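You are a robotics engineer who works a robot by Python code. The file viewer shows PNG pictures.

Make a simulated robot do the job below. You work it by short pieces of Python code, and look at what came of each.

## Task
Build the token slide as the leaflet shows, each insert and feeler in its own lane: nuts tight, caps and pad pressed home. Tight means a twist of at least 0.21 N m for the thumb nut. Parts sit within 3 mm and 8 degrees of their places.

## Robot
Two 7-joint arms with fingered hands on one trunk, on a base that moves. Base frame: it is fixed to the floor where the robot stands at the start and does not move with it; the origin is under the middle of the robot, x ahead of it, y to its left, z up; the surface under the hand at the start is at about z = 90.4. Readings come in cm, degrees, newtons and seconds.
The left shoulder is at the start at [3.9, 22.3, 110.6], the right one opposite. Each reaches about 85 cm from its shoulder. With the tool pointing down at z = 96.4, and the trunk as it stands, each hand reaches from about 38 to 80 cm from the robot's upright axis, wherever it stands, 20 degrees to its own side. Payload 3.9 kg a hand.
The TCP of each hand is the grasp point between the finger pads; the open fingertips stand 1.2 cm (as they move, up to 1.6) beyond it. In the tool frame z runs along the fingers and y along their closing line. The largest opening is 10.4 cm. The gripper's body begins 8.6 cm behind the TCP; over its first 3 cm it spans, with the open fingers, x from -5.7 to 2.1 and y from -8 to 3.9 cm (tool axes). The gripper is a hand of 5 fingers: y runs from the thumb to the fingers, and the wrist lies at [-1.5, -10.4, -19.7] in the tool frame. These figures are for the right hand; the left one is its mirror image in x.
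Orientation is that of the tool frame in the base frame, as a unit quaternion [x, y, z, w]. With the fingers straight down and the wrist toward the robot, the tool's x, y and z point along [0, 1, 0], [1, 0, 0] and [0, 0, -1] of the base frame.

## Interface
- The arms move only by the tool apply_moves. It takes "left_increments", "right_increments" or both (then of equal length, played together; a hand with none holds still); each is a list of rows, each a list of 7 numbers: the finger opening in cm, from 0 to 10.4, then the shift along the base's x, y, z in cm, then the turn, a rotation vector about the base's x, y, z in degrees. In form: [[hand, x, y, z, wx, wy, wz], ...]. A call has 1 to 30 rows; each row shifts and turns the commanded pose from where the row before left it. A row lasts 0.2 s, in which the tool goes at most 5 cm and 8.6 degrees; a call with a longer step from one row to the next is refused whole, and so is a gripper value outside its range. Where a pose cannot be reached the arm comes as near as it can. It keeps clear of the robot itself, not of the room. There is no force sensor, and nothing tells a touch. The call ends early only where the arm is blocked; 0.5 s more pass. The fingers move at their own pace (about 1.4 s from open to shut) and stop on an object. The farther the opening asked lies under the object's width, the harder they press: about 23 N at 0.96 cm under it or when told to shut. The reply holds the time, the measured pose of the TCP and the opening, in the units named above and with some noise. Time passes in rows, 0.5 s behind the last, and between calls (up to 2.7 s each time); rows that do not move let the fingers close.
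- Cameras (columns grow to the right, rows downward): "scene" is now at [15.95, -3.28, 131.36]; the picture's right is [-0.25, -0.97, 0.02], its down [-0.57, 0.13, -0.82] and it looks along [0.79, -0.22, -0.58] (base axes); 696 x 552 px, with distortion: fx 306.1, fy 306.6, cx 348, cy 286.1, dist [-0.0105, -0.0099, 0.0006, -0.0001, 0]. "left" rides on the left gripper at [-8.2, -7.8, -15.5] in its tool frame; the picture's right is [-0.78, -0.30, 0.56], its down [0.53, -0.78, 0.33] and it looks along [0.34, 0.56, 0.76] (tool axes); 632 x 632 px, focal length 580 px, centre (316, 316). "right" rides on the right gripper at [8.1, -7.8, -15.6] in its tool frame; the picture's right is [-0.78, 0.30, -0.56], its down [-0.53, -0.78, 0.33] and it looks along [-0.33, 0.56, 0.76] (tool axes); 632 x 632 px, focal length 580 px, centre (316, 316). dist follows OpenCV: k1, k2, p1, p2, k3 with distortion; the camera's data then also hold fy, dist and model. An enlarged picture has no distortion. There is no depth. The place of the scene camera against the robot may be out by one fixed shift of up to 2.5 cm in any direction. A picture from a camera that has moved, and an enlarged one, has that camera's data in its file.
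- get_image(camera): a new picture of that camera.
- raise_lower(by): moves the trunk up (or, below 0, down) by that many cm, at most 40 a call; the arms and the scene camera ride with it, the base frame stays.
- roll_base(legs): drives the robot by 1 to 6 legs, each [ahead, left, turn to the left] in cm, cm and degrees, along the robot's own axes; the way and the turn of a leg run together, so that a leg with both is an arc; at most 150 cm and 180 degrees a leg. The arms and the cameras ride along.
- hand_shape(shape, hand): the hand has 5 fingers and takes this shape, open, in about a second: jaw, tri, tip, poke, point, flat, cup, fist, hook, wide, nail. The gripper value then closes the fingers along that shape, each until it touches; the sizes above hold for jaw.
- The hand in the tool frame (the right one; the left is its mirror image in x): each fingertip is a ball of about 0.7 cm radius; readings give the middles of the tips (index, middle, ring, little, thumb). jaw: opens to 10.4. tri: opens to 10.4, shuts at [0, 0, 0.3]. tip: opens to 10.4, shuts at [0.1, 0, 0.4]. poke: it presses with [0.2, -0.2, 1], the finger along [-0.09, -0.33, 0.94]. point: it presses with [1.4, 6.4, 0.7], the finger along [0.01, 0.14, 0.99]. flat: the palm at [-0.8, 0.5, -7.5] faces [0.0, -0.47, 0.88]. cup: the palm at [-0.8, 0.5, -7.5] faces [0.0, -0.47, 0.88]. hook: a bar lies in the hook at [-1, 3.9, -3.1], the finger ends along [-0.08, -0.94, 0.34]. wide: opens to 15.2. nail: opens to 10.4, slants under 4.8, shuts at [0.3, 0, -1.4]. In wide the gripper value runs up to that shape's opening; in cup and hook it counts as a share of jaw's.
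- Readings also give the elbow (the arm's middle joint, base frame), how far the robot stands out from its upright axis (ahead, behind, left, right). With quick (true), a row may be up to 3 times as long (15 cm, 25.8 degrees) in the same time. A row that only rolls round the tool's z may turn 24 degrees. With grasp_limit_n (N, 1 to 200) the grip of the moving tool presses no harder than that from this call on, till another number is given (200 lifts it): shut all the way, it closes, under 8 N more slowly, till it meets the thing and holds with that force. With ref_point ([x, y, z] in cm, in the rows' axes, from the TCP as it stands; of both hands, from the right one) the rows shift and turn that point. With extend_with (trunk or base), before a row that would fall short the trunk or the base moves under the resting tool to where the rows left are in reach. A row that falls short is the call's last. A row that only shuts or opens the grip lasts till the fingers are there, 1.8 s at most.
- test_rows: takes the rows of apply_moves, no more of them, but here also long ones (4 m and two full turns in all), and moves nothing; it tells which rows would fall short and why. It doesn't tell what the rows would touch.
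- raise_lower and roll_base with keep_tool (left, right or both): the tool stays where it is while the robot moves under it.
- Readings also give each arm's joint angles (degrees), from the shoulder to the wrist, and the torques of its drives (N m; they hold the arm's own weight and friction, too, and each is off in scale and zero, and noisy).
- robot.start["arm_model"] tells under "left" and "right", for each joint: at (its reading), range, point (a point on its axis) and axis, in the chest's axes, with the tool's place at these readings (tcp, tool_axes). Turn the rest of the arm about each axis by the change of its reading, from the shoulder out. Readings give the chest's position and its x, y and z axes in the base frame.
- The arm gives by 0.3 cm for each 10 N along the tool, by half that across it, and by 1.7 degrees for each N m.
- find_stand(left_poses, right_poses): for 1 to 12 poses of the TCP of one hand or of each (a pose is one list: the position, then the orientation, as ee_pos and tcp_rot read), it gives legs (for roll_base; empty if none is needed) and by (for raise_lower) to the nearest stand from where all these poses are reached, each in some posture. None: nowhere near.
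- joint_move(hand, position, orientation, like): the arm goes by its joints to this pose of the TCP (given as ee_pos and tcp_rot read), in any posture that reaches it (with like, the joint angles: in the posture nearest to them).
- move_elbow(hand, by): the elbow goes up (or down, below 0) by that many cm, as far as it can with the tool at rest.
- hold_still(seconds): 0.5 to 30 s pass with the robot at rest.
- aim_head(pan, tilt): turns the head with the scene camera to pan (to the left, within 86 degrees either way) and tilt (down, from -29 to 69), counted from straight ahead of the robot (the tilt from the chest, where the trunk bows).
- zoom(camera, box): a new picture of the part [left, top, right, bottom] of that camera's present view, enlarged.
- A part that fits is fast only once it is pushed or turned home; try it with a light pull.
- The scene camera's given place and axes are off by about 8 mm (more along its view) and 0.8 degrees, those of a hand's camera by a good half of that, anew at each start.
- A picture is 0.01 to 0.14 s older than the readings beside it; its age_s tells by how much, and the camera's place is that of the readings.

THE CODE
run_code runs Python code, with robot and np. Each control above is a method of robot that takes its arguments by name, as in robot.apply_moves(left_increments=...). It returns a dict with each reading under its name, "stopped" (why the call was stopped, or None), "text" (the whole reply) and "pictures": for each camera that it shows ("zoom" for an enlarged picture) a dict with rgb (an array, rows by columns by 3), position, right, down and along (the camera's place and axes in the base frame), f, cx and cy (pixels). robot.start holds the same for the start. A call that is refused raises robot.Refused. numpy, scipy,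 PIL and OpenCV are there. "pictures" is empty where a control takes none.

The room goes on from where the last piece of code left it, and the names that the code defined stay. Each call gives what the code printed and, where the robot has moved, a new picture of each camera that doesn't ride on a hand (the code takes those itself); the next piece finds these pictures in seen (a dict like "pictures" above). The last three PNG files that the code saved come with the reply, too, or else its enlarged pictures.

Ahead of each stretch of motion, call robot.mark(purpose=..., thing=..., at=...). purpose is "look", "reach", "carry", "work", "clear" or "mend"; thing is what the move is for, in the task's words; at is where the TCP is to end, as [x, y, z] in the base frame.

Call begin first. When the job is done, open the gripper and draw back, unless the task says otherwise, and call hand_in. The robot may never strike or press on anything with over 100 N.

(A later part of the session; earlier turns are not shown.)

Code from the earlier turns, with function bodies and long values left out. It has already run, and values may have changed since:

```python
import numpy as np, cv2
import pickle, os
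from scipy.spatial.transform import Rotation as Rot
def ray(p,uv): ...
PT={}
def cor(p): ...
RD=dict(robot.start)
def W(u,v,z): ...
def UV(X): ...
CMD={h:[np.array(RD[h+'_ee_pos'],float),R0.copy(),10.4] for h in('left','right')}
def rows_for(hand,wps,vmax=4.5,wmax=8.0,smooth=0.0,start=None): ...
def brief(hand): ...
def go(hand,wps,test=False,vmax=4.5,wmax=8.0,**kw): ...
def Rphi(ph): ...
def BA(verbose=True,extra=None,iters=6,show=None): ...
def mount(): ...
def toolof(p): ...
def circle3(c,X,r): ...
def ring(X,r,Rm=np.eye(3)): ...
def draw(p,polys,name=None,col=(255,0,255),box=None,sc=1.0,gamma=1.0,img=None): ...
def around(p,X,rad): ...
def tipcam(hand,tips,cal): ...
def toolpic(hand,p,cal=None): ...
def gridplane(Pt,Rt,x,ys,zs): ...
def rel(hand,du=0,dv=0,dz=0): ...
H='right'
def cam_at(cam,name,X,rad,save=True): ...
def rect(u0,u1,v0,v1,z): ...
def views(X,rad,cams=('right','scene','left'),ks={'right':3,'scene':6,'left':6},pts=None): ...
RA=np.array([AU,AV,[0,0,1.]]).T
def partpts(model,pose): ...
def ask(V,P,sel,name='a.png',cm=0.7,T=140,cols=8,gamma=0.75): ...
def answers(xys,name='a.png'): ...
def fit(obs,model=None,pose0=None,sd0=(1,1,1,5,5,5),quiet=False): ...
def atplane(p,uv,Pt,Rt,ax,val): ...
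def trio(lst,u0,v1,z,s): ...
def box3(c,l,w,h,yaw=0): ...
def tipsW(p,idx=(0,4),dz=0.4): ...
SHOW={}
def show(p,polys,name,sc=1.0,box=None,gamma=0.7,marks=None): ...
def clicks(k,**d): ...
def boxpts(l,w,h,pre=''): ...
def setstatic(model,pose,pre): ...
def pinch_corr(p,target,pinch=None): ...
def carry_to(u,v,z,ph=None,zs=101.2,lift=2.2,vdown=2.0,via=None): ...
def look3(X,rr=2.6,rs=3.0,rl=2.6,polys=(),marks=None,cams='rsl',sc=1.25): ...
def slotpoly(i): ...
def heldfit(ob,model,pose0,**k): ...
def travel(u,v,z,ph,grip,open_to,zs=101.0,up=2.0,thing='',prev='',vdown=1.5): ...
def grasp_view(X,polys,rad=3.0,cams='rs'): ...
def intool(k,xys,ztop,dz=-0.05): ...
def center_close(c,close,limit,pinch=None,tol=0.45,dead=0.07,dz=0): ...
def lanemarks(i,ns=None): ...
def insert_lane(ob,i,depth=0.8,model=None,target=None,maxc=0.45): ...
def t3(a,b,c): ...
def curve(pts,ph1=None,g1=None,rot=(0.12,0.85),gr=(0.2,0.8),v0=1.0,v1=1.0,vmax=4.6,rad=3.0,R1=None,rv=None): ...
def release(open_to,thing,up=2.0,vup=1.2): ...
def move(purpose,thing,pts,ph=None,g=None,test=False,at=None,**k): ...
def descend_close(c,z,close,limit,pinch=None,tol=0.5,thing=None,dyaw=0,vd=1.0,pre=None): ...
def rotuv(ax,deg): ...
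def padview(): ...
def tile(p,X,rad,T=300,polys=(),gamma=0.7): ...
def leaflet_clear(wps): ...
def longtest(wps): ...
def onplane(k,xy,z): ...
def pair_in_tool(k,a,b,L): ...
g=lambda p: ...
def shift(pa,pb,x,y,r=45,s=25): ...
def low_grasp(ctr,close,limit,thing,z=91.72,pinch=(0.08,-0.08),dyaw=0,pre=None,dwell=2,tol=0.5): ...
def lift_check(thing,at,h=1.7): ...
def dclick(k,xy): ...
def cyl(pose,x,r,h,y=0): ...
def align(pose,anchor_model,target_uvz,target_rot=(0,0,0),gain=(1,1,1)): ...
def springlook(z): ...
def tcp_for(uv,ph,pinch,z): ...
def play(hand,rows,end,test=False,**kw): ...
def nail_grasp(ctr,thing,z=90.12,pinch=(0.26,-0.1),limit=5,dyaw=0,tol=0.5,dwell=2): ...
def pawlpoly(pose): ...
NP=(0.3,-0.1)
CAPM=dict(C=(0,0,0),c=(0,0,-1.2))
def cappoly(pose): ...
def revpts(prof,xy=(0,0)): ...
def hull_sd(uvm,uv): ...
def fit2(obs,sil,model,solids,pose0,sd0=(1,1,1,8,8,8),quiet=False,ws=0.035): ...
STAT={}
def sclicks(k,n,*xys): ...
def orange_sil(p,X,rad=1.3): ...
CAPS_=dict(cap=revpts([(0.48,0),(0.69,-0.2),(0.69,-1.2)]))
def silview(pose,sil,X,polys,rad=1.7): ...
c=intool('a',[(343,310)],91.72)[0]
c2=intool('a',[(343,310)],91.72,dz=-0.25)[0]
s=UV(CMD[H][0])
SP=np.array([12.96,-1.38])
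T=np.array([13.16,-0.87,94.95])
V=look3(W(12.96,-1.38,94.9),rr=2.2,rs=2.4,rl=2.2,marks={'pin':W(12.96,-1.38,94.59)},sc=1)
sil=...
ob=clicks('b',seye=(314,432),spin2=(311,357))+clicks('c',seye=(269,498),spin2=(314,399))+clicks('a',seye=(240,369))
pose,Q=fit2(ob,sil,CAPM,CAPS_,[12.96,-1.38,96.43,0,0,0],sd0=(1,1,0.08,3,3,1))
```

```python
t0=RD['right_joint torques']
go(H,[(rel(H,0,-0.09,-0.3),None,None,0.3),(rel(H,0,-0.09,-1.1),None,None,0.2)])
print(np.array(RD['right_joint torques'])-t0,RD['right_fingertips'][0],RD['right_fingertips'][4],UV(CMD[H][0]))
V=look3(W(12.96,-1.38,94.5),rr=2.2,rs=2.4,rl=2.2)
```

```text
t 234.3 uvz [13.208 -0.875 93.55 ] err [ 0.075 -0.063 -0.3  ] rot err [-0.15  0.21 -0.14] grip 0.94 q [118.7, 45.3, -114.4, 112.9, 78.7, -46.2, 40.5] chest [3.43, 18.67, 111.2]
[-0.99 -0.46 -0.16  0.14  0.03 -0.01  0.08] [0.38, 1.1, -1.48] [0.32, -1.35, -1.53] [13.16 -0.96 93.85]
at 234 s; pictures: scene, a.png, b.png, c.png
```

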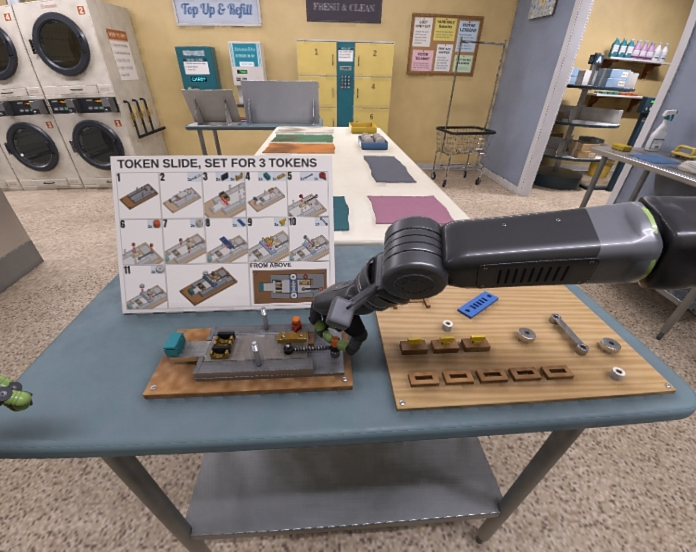

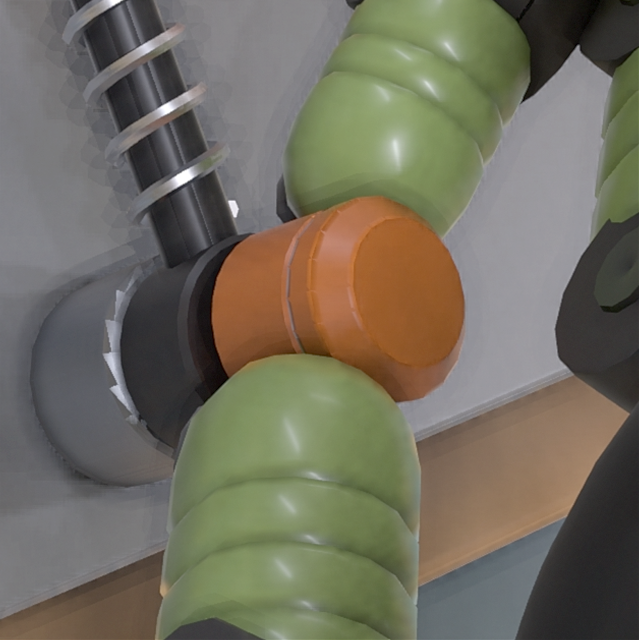

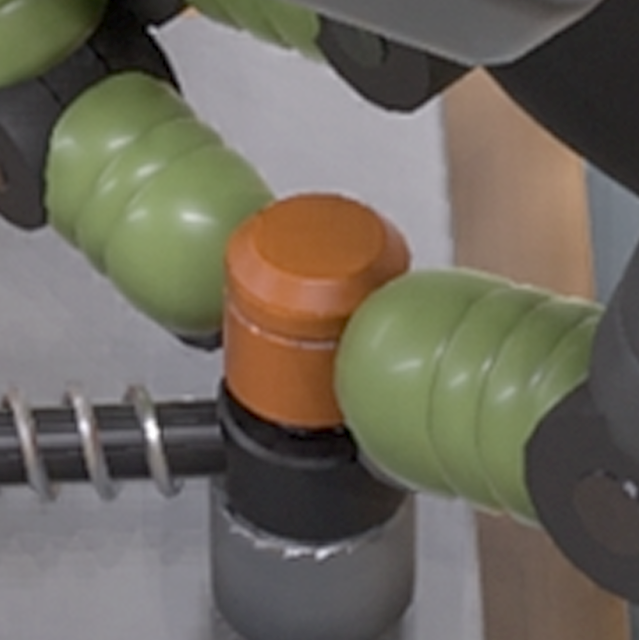

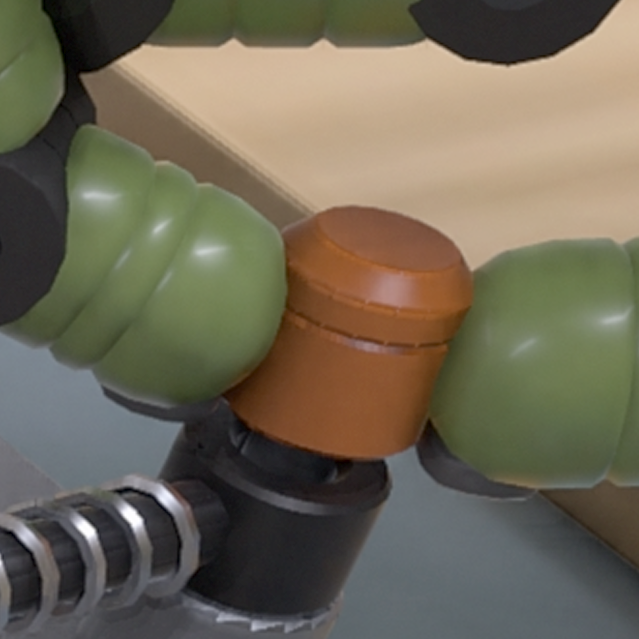

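```python
P=CMD[H][0].copy()
robot.mark(purpose='clear',thing='orange cap',at=[float(P[0]),float(P[1]),95.35])
go(H,[(None,None,2.2),(None,None,None),(np.r_[P[:2],95.35],None,None,0.8)])
V=look3(W(12.96,-1.38,94.5),rr=2.2,rs=2.4,rl=2.2)
```

```text
t 236.5 uvz [13.325 -0.903 94.99 ] err [ 0.025 -0.173 -0.36 ] rot err [-0.1   0.05 -0.14] grip 2.18 q [119.9, 45.6, -113.3, 112.4, 81.2, -47.6, 38.8] chest [3.43, 18.67, 111.2]
at 236 s; pictures: scene, a.png, b.png, c.png
```

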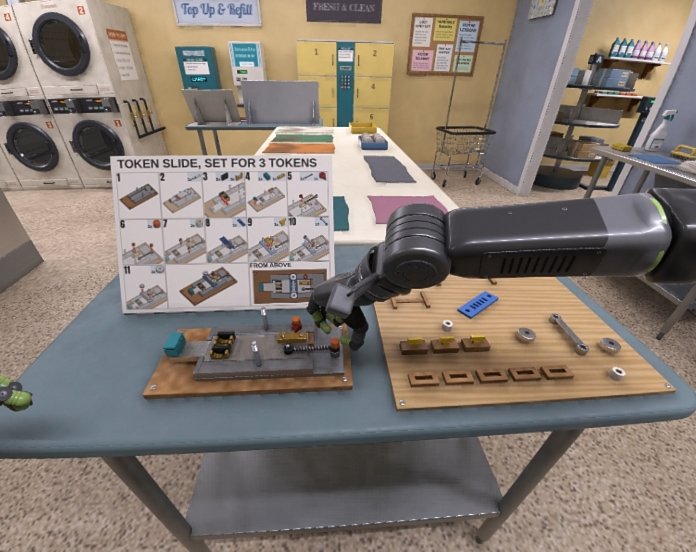

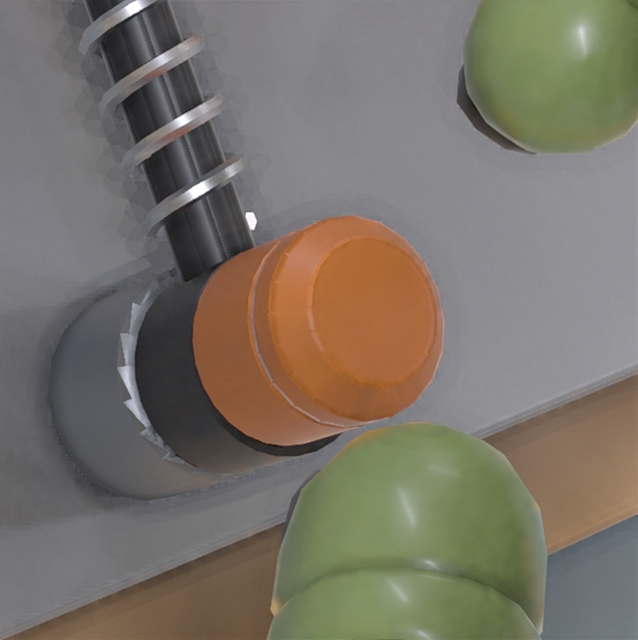

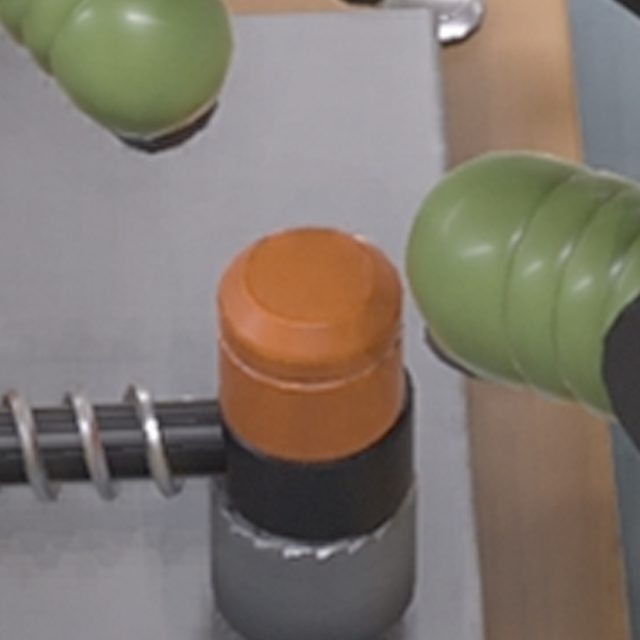

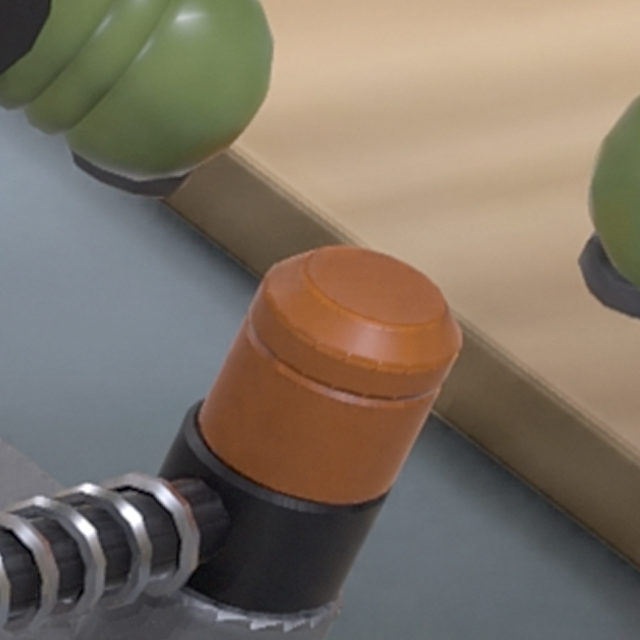

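```python
robot.mark(purpose='work',thing='orange cap',at=[float(P[0]),float(P[1]),93.95])
t0=RD['right_joint torques']
go(H,[(None,None,0.0),(np.r_[P[:2],94.9],None,None,0.45),(np.r_[P[:2],93.95],None,None,0.25)],grasp_limit_n=200)
print(np.array(RD['right_joint torques'])-t0,RD['right_fingertips'][0],RD['right_fingertips'][4])
V=look3(W(12.96,-1.38,94.5),rl=2.2,cams='l');os.replace('c.png','d.png')
go(H,[(np.r_[P[:2],95.15],None,None,0.6),(None,None,2.3),(np.r_[P[:2],93.8],None,None,0.6),(None,None,0.0),(None,None,None),(None,None,None)],grasp_limit_n=2)
V=look3(W(12.96,-1.38,94.5),rl=2.2,cams='l');os.replace('c.png','e.png')
go(H,[(rel(H,0,0,0.45),None,None,0.25)])
V=look3(W(12.96,-1.38,94.5),rl=2.2,cams='l')
```

```text
t 239.0 uvz [13.212 -0.894 94.53 ] err [ 0.055 -0.063  0.58 ] rot err [ 0.35 -0.32 -0.14] grip 0.0 q [118.9, 45.7, -113.3, 112.5, 79.5, -46.8, 39.7] chest [3.35, 18.56, 111.24]
[-6.74 -0.54 -4.99  1.93  0.63 -0.76 -0.11] [0.52, 0.35, -1.48] [0.13, -0.66, -1.65]
t 242.6 uvz [13.127 -0.931 93.51 ] err [ 0.035  0.027 -0.29 ] rot err [-0.15  0.21 -0.04] grip 1.02 q [117.7, 45.6, -113.3, 112.6, 78.5, -46.8, 40.1] chest [3.58, 18.63, 111.26]
t 243.5 uvz [13.37  -0.975 93.82 ] err [-0.055 -0.203 -0.43 ] rot err [-0.15  0.21 -0.04] grip 0.99 q [118.1, 45.6, -113.0, 112.7, 79.0, -47.3, 39.8] chest [3.59, 18.63, 111.27]
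at 243 s; pictures: scene, d.png, e.png, c.png
```

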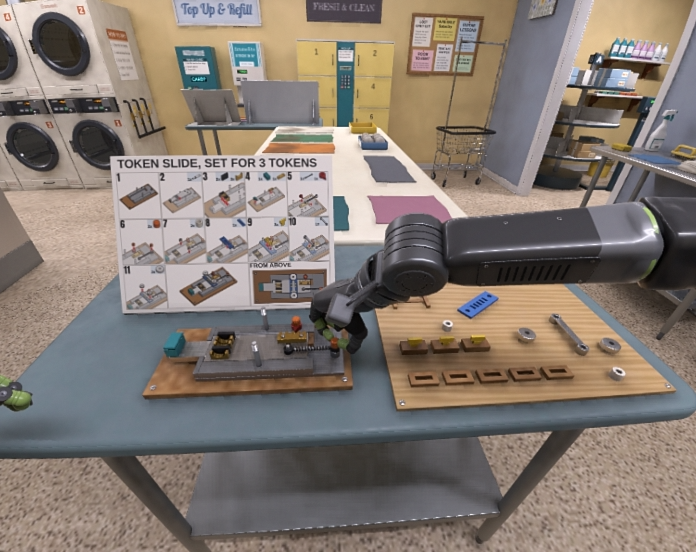

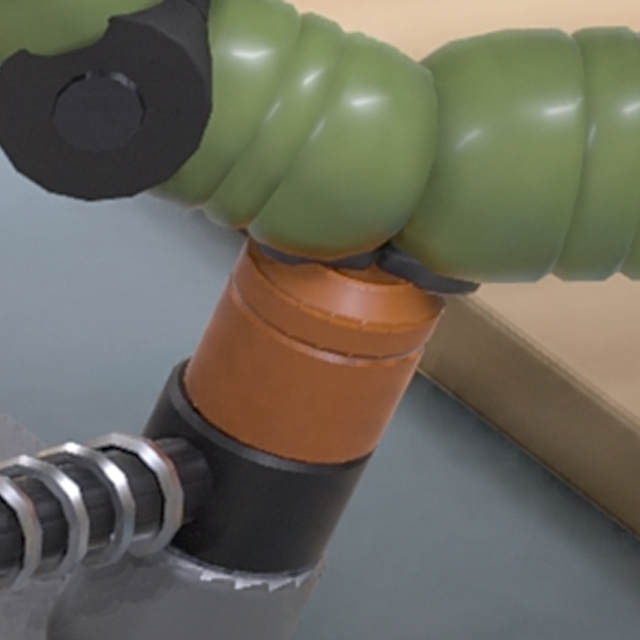

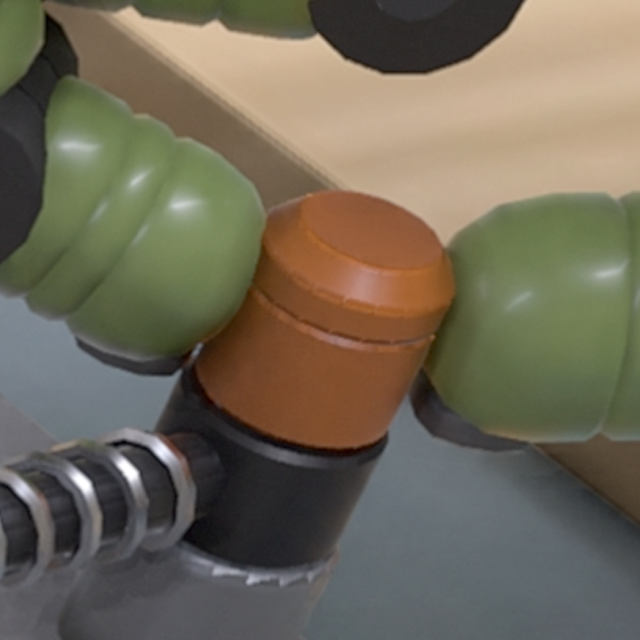

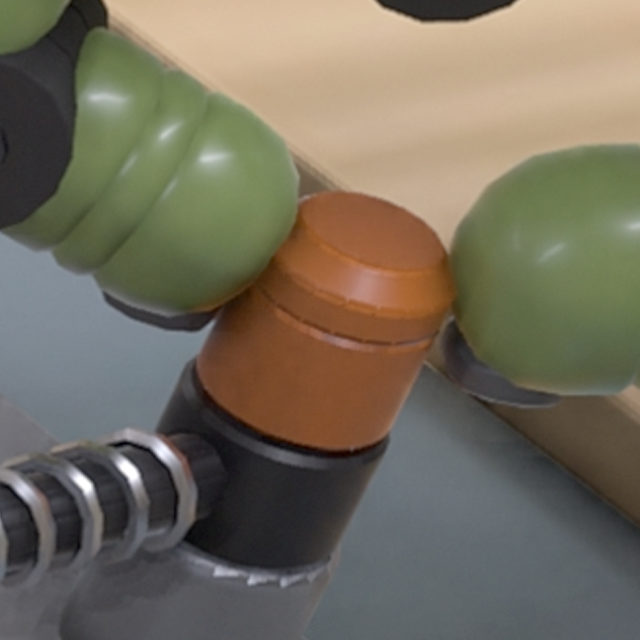

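```python
T=tcp_for((34.01,4.89),80,NP,92.8);T2=tcp_for((57.83,-7.71),0,NP,90.1)
longtest([(W(*T),Rphi(80)),(W(T[0],T[1],90.1),Rphi(80))]);longtest([(W(*T2),Rphi(0))])
release(2.8,'orange cap',up=1.6,vup=0.9)
s=UV(CMD[H][0])
move('reach','white spacer',[(s[0]+1.0,s[1]+0.3,97.5),(T[0]-3,T[1]-0.5,97.3),(T[0],T[1],95.0),tuple(T)],80,2.8,at=(T[0],T[1],90.15),v1=0.8,rot=(0.1,0.78))
X=W(34.01,4.89,91.2)
V=grasp_view(X,[ring(W(34.01,4.89,91.87),0.9),ring(W(34.01,4.89,90.52),0.9)],rad=3.2)
```

```text
every row is in reach
right fingertips at the last pose, as now bent (base frame): [[55.5, -13.7, 91.1], [56.1, -15.6, 94.9], [57.4, -16.4, 95.7], [58.5, -16.8, 96.3], [54.6, -16.2, 91.3]]
every row is in reach
right fingertips at the last pose, as now bent (base frame): [[39.3, -36.0, 91.1], [37.6, -36.9, 94.9], [37.0, -38.4, 95.7], [36.8, -39.5, 96.3], [36.7, -35.6, 91.3]]
t 245.7 uvz [13.326 -0.852 95.65 ] err [ 0.075 -0.183 -0.2  ] rot err [-0.15  0.21 -0.04] grip 2.84 q [121.1, 45.3, -114.0, 112.2, 82.4, -47.4, 38.4] chest [3.39, 18.57, 111.19]
t 248.8 uvz [33.939  5.298 92.47 ] err [ 0.099  0.006 -0.33 ] rot err [-0.02 -0.11 -0.03] grip 2.84 q [103.4, 63.8, -99.8, 81.5, 124.9, -66.2, -58.7] chest [3.33, 18.57, 111.62]
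at 249 s; pictures: scene, a.png, b.png
```

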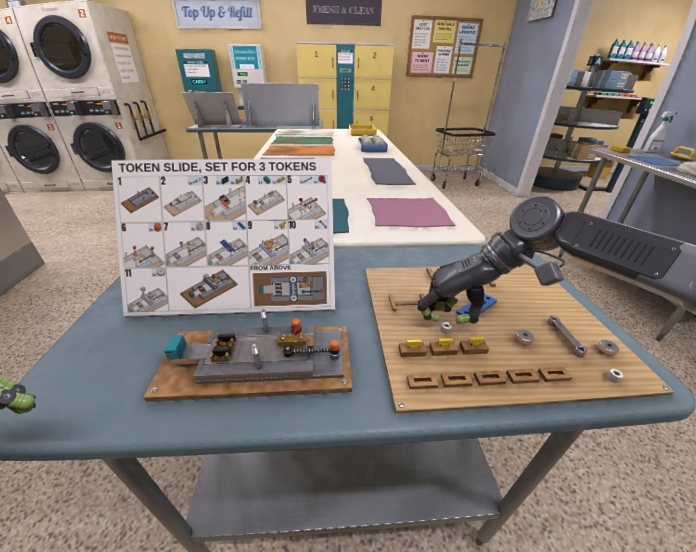

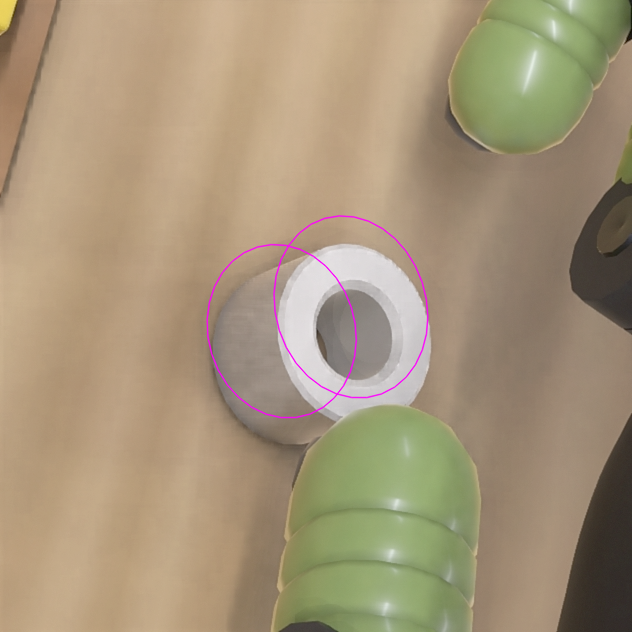

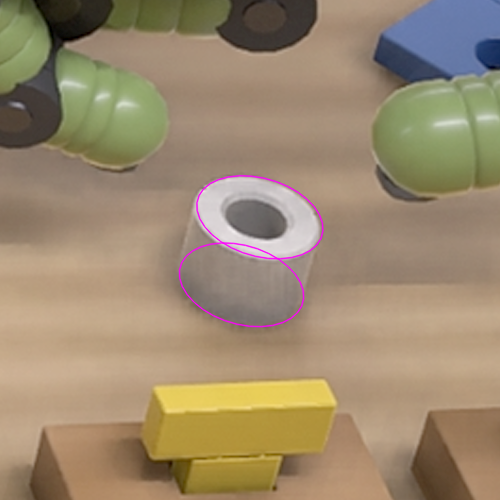

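```python
c=intool('a',[(357,334)],91.87,dz=-0.18)[0]
nail_grasp(c,'white spacer',z=90.25,pinch=(0.30,-0.1))
lift_check('white spacer',(1.31,-3.98,93),h=1.9)
V=grasp_view(CMD[H][0]+[0,0,0.7],[],rad=3.0)
```

```text
in tool [[0.24, -0.31, 0.75]] mean [ 0.24 -0.31  0.75]
centre by uv [0.21 0.02 0.  ]
t 251.3 uvz [34.084  5.388 90.18 ] err [ 0.177  0.059 -0.07 ] rot err [-0.02 -0.11 -0.03] grip 1.49 q [101.5, 64.1, -99.6, 81.6, 124.7, -64.5, -60.1] chest [3.53, 18.5, 110.91]
dtorque -0.91 [0.33, 1.32, -1.43] [0.28, -1.52, -1.49]
t 252.6 uvz [34.201  5.156 91.9  ] err [-0.073 -0.011 -0.25 ] rot err [-0.13 -0.09 -0.03] grip 1.3 q [103.1, 64.3, -98.6, 82.0, 124.3, -66.6, -58.5] chest [3.54, 18.49, 110.91]
[0.33, 1.32, -1.43] [0.24, -1.49, -1.52]
at 253 s; pictures: scene, a.png, b.png
```

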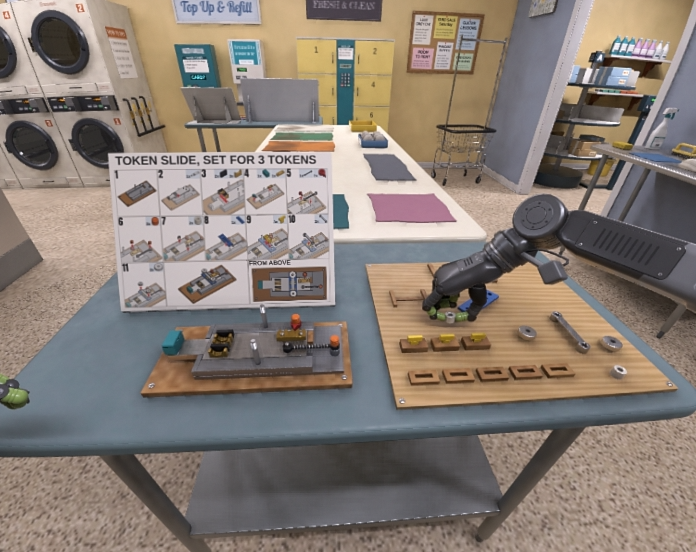

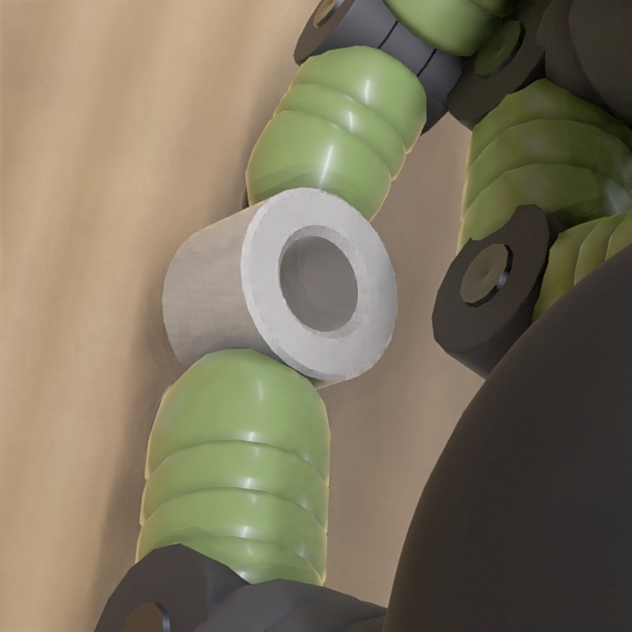

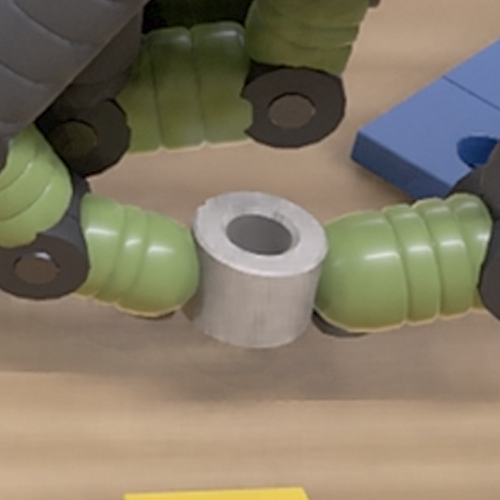

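```python
s=UV(CMD[H][0]);SN=np.array([1.30,-3.98]);SF=np.array([1.31,3.98]);T=np.array([1.5,-3.56,98.0])
move('carry','white spacer',[(s[0]-0.8,s[1],97.5),(T[0]+6,T[1]+1,100.3),(T[0],T[1],100.0),tuple(T)],45,None,at=(T[0],T[1],93),v1=0.6,rot=(0.15,0.8))
V=look3(W(*SN,98.2),rr=2.2,rs=2.4,rl=2.2,marks={'stud':W(*SN,97.645)},sc=1)
```

```text
t 256.4 uvz [ 1.486 -3.666 97.63 ] err [-0.101  0.034 -0.37 ] rot err [0.05 0.1  0.11] grip 1.3 q [121.0, 26.7, -107.3, 106.4, 81.0, -52.7, 52.8] chest [3.75, 18.73, 110.6]
at 256 s; pictures: scene, a.png, b.png, c.png
```

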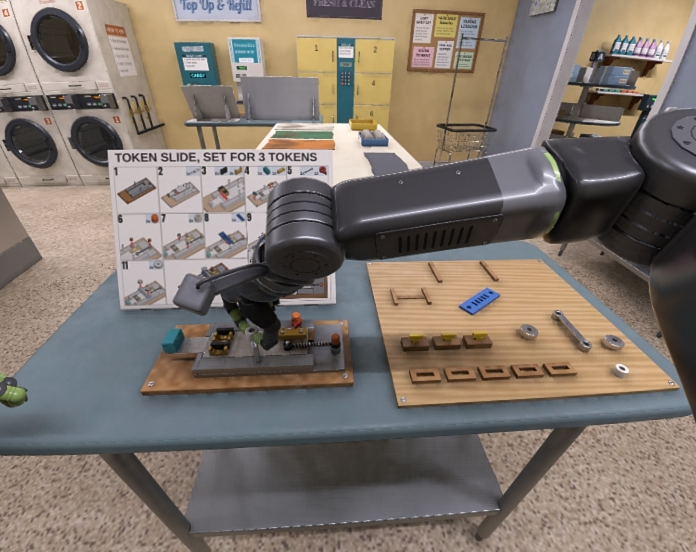

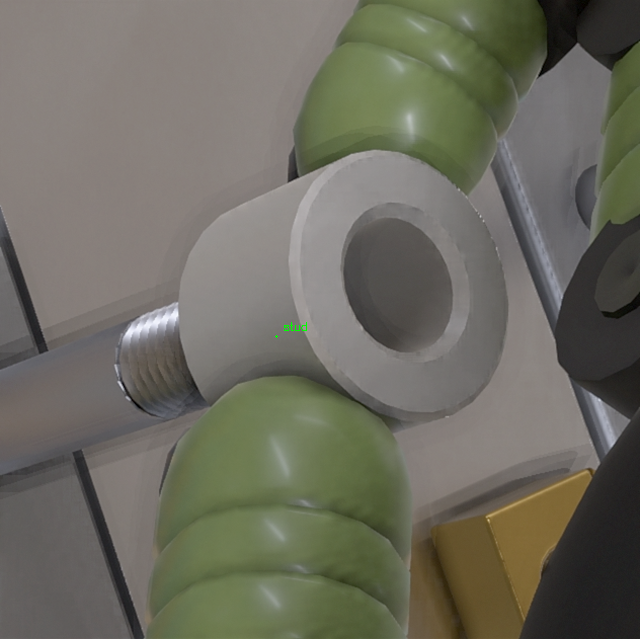

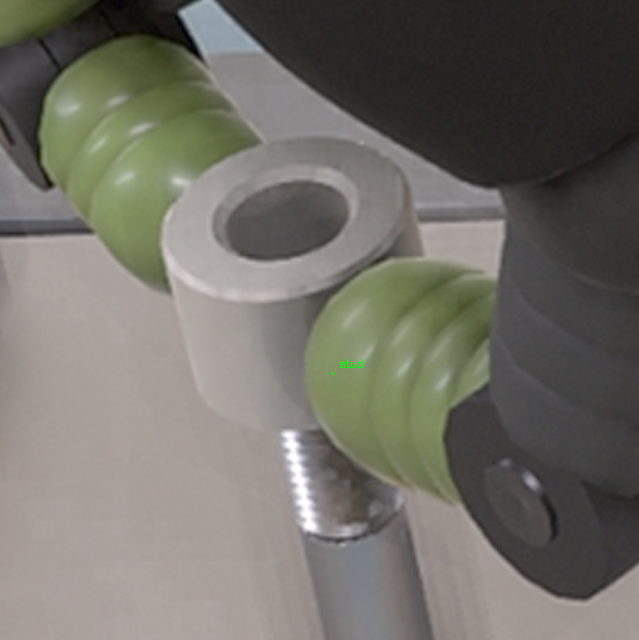

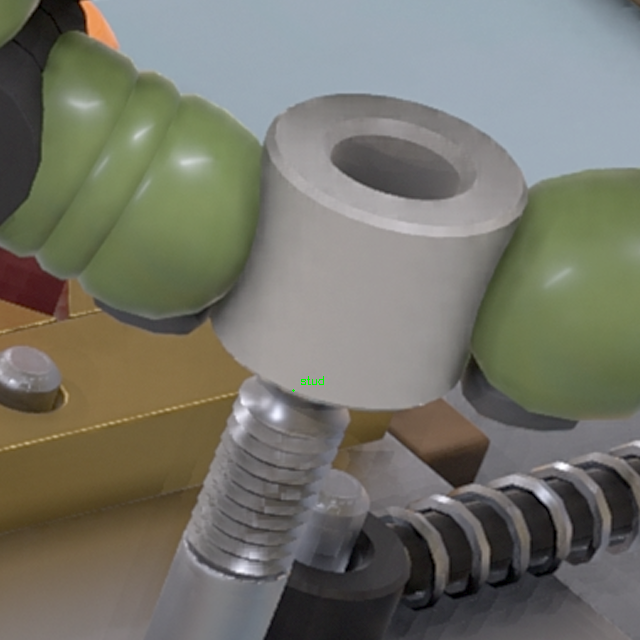

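```python
SPM={'T':(0,0,0),'b':(0,0,-1.4)};SPS={'sp':revpts([(0.84,0),(0.9,-0.06),(0.9,-1.36),(0.86,-1.4)])}
for n,S_ in(('N',SN),('F',SF)):
    STAT['stud'+n]=np.array([W(*x) for x in revpts([(0.375,92.9),(0.375,97.5)],S_)]);PT['thr'+n]=W(*S_,96.45);PT['top'+n]=W(*S_,97.645)
def sppoly(pose):
    Rm=RA@Rot.from_euler('xyz',pose[3:],degrees=True).as_matrix();c=W(*pose[:3])
    return [ring(c,0.45,Rm),ring(c-Rm[:,2]*0.06,0.9,Rm),ring(c-Rm[:,2]*1.38,0.9,Rm)]
sil=sclicks('a','sp',(180,300),(190,255),(215,220),(260,195),(370,151),(450,180),(505,270),(490,375),(430,420),(195,380))+sclicks('a','studN',(2,370),(60,347),(110,329),(2,472),(80,448),(150,426))
sil+=sclicks('b','sp',(163,240),(178,320),(197,392),(240,425),(280,432),(300,137),(390,165),(413,210),(421,255))+sclicks('b','studN',(305,545),(320,635),(406,520),(428,635))
sil+=sclicks('c','sp',(265,145),(213,320),(250,372),(330,405),(410,408),(455,385),(500,262),(527,195),(360,94),(450,115))+sclicks('c','studN',(182,548),(147,635),(292,578),(268,635))
ob=clicks('a',T=(404,283),thrN=(155,370))+clicks('b',T=(287,213),thrN=(353,512))+clicks('c',T=(399,158),thrN=(238,556),topN=(297,393))
pose,Q=fit2(ob,sil,SPM,SPS,[1.3,-3.98,99.6,0,0,0],sd0=(1,1,0.2,3,3,1));print(Q)
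silview(pose,sil,W(*SN,98.3),sppoly(pose)+[ring(W(*SN,96.45),0.375),ring(W(*SN,97.645),0.3)],rad=2.2)
```

```text
pose [ 1.316 -3.999 99.557 -0.567 -0.777 -0.389] sd [0.012 0.017 0.018 0.944 0.703 0.995]
res r.T:0.01 r.thrN:0.04 s.T:0.02 s.thrN:0.04 l.T:0.01 l.thrN:0.05 l.topN:0.07 | sil r.sp(10):-0.009/0.008 r.studN(6):0.013/0.004 s.sp(9):-0.016/0.012 s.studN(4):0.011/0.017 l.sp(10):-0.015/0.013 l.studN(4):0.027/0.004
{'T': array([ 1.316, -3.999, 99.557]), 'b': array([ 1.335, -4.013, 98.158])}
at 256 s; pictures: d.png
```

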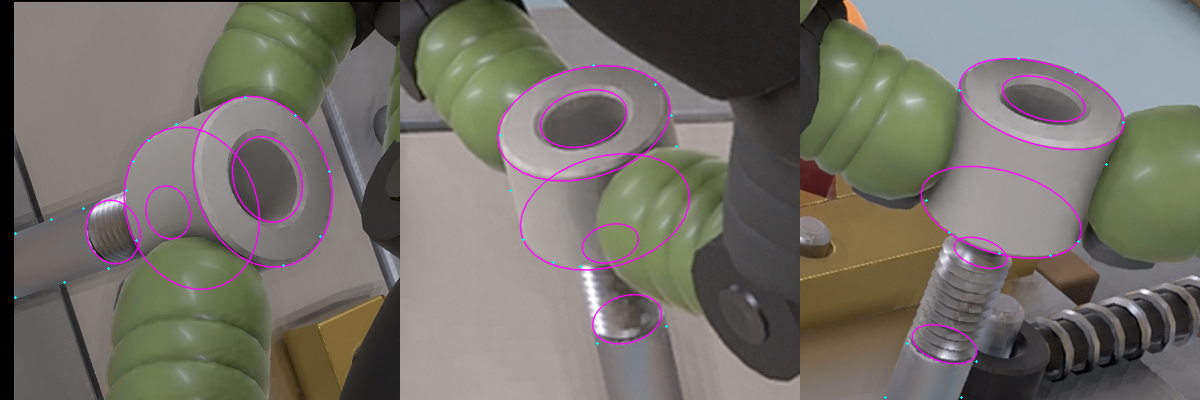

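```python
for n,S_ in(('N',SN),('F',SF)): STAT['stud'+n]=np.array([W(*x) for x in revpts([(0.39,92.9),(0.39,97.5)],S_)])
t0=RD['right_joint torques']
go(H,[(rel(H,-0.03,0.03,-0.3),None,None,0.3),(rel(H,-0.03,0.03,-1.0),None,None,0.25),(rel(H,-0.03,0.03,-2.9),None,None,0.5)])
print(np.array(RD['right_joint torques'])-t0,RD['right_fingertips'][0],RD['right_fingertips'][4],UV(CMD[H][0]))
V=look3(W(*SN,97.2),rr=3.2,rs=3.4,rl=3.2)
```

```text
t 258.6 uvz [ 1.445 -3.511 94.76 ] err [ 0.023  0.021 -0.34 ] rot err [0.15 0.05 0.27] grip 1.24 q [119.2, 26.2, -109.8, 107.1, 76.9, -50.3, 55.5] chest [3.82, 18.63, 110.59]
[-0.98 -0.63 -0.51 -0.35 -0.03 -0.21 -0.05] [0.33, 1.32, -1.43] [0.22, -1.54, -1.49] [ 1.47 -3.53 95.1 ]
at 259 s; pictures: scene, a.png, b.png, c.png
```

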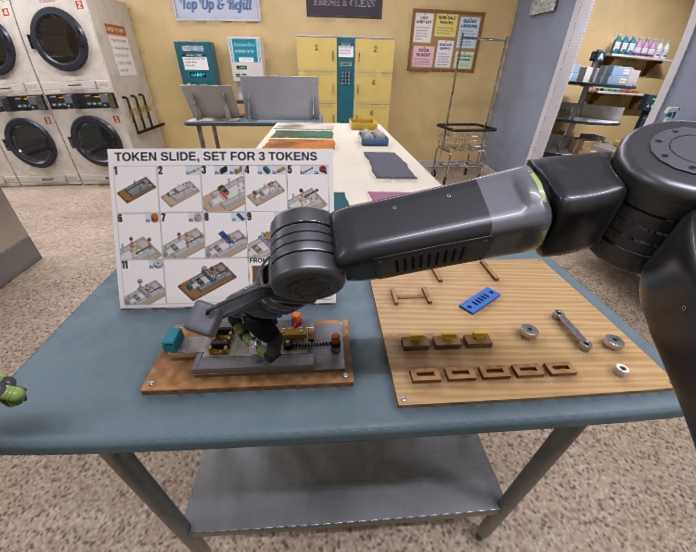

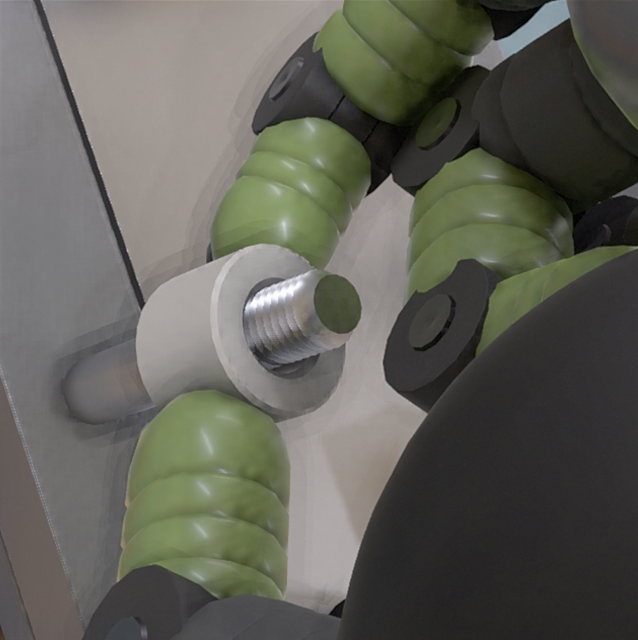

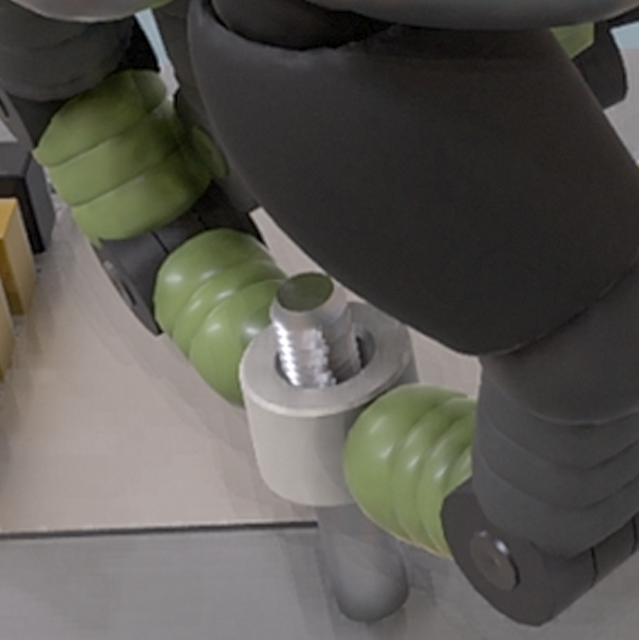

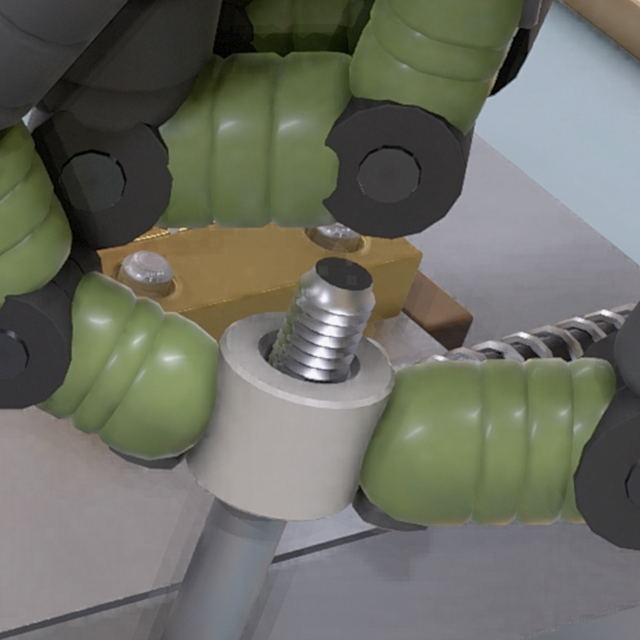

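```python
def tri2(**d):
    A=np.zeros((3,3));b=np.zeros(3);rs=[]
    for k,xy in d.items():
        p,o,sc=SHOW[k];oo,v=ray(cor(p),o+np.array(xy,float)/sc);v=v/np.linalg.norm(v);M=np.eye(3)-np.outer(v,v);A+=M;b+=M@oo;rs.append((M,oo))
    X=np.linalg.solve(A,b);return X,[round(float(np.linalg.norm(M@(X-oo))),2) for M,oo in rs]
S1,r1=tri2(a=(337,303),c=(345,273));D1,r2=tri2(a=(431,320),c=(389,174));D2,r3=tri2(a=(438,122),c=(93,182))
print(UV(S1),r1,r2,r3,CMD[H][1].T@(D1-S1),CMD[H][1].T@(D2-S1))
```

```text
[ 1.182 -4.189 97.842] [0.05, 0.05] [0.05, 0.05] [0.04, 0.04] [-0.51  -0.108 -0.845] [-0.6    2.605  0.082]
at 259 s; pictures: none, as the robot has not moved
```

```python
P=CMD[H][0].copy();t0=RD['right_joint torques']
go(H,[(np.r_[P[:2],93.6],None,None,0.5),(np.r_[P[:2],92.85],None,None,0.3)])
print(np.array(RD['right_joint torques'])-t0,RD['right_fingertips'],UV(CMD[H][0]))
V=look3(W(*SN,95.2),rr=3.6,rs=3.8,rl=3.6,cams='rl')
```

```text
t 260.2 uvz [ 1.447 -3.572 92.48 ] err [-0.037  0.031 -0.37 ] rot err [0.11 0.2  0.11] grip 1.24 q [116.6, 26.1, -110.9, 107.6, 72.9, -49.3, 57.7] chest [3.83, 18.66, 110.59]
[ 0.14  1.19 -0.12  0.52 -0.04 -0.16 -0.05] [[0.33, 1.32, -1.43], [-0.95, -0.39, -5.67], [-2.49, -0.5, -6.39], [-3.79, -0.58, -7.07], [0.22, -1.54, -1.49]] [ 1.47 -3.53 92.85]
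at 260 s; pictures: scene, a.png, c.png
```

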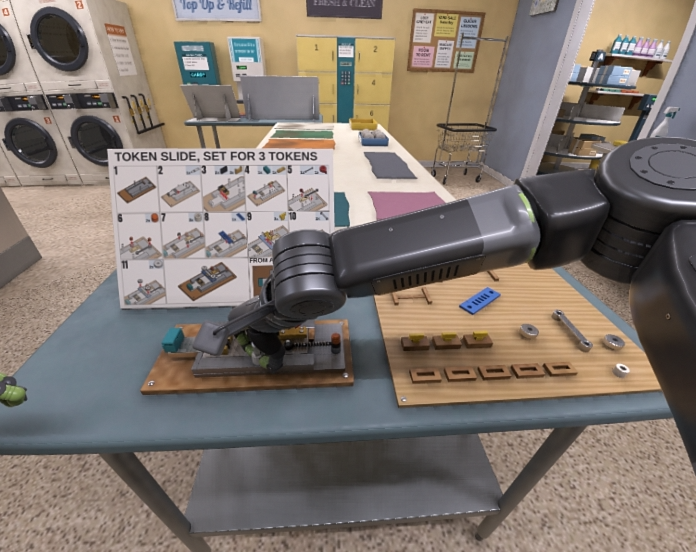

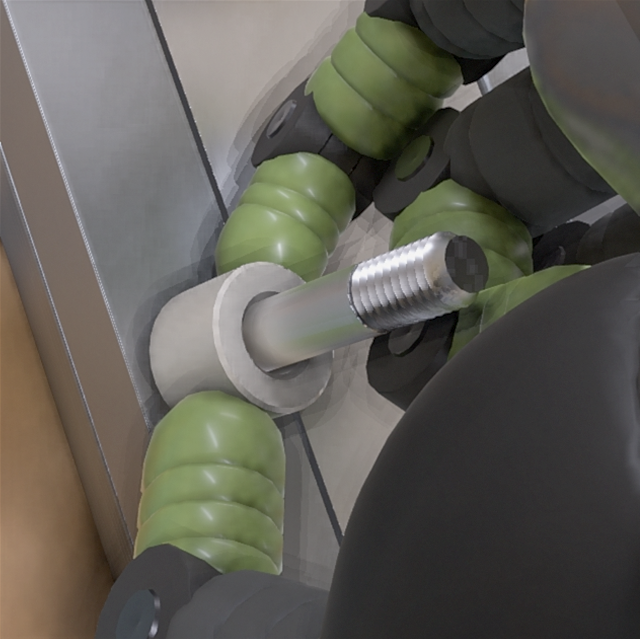

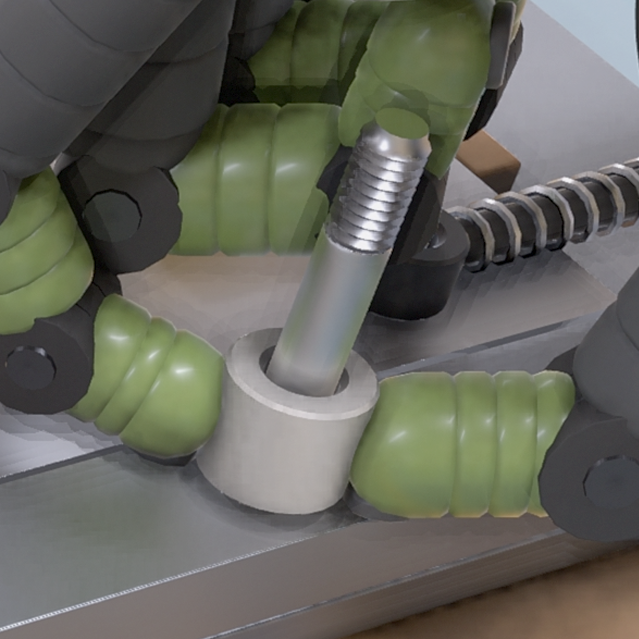

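```python
robot.mark(purpose='clear',thing='white spacer',at=[float(x) for x in rel(H,0.2,0.2,5.2)])
go(H,[(None,None,2.8),(rel(H,0.1,0.1,1.0),None,None,1.0),(rel(H,0.2,0.2,5.2),None,None,1.5)])
s=UV(CMD[H][0]);T=tcp_for((57.83,-7.71),0,NP,92.8)
move('reach','white spacer',[(s[0]+0.5,s[1],100.2),(T[0]-6,T[1]+0.5,98.0),(T[0],T[1],95.2),tuple(T)],0,2.8,at=(T[0],T[1],90.25),v1=0.8,rot=(0.15,0.8))
X=W(57.83,-7.71,91.2)
V=grasp_view(X,[ring(W(57.83,-7.71,91.87),0.9),ring(W(57.83,-7.71,90.52),0.9)],rad=3.2)
look3(W(1.3,0,94),rl=7,cams='l');
```

```text
t 262.7 uvz [ 1.636 -3.443 97.9  ] err [-0.104  0.055 -0.15 ] rot err [0.05 0.1  0.27] grip 2.72 q [122.1, 26.7, -108.2, 105.9, 82.3, -52.0, 51.8] chest [3.82, 18.61, 110.56]
t 267.3 uvz [58.194 -7.648 92.41 ] err [-0.049 -0.055 -0.39 ] rot err [0.09 0.07 0.26] grip 2.72 q [135.7, 113.9, -112.4, 113.5, 74.1, -73.5, 11.8] chest [3.5, 18.54, 110.85]
at 267 s; pictures: scene, a.png, b.png, c.png
```

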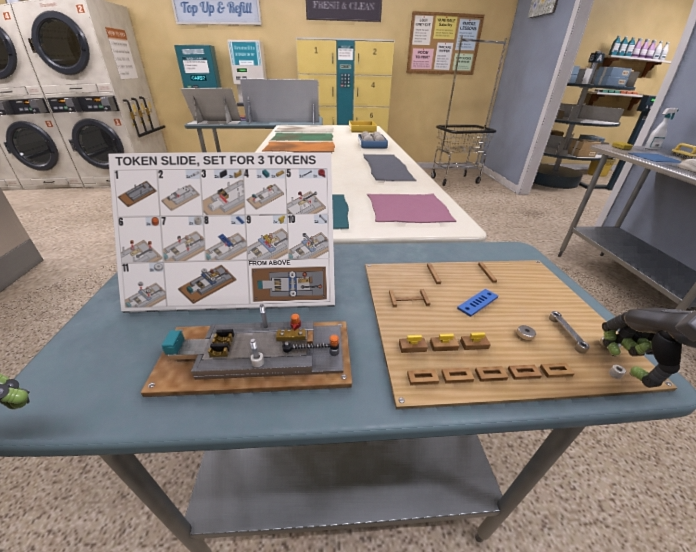

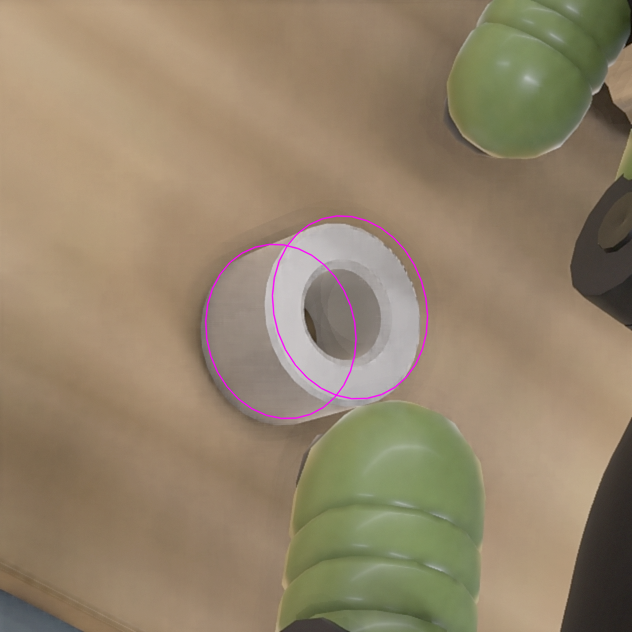

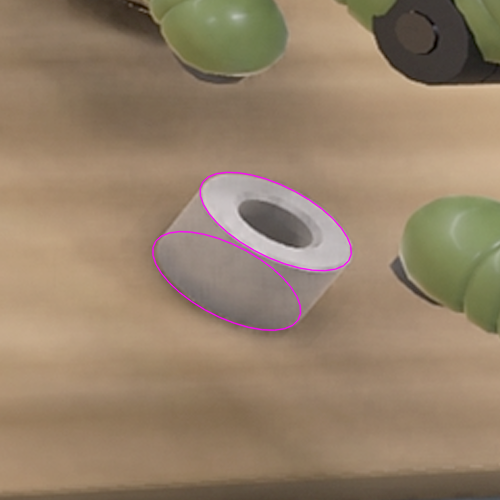

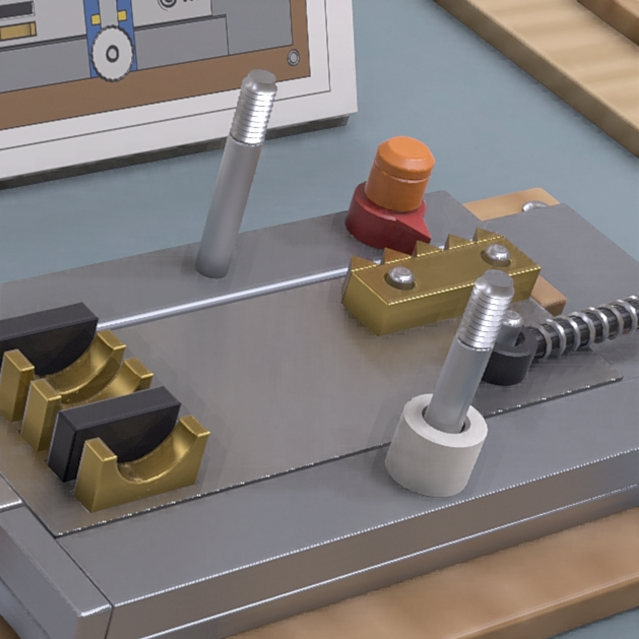

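```python
c=intool('a',[(346,314)],91.87,dz=-0.22)[0]
nail_grasp(c,'white spacer',z=90.3,pinch=(0.32,-0.1))
lift_check('white spacer',(1.31,3.98,93),h=1.9)
V=grasp_view(CMD[H][0]+[0,0,0.7],[],rad=3.0)
```

```text
in tool [[0.44, -0.21, 0.71]] mean [ 0.44 -0.21  0.71]
centre by uv [-0.12 -0.11  0.  ]
t 270.2 uvz [58.198 -7.616 90.22 ] err [ 0.068 -0.206 -0.08 ] rot err [ 0.07 -0.09  0.26] grip 1.38 q [135.4, 115.4, -115.9, 114.1, 72.0, -70.0, 12.0] chest [3.46, 18.65, 110.87]
dtorque -0.27 [0.28, 1.32, -1.45] [0.28, -1.59, -1.53]
t 271.4 uvz [58.164 -7.806 91.77 ] err [-0.112 -0.136 -0.43 ] rot err [0.09 0.07 0.26] grip 1.35 q [135.2, 114.5, -112.9, 114.3, 73.6, -72.7, 12.1] chest [3.47, 18.64, 110.87]
[0.28, 1.32, -1.45] [0.28, -1.59, -1.53]
at 271 s; pictures: scene, a.png, b.png
```

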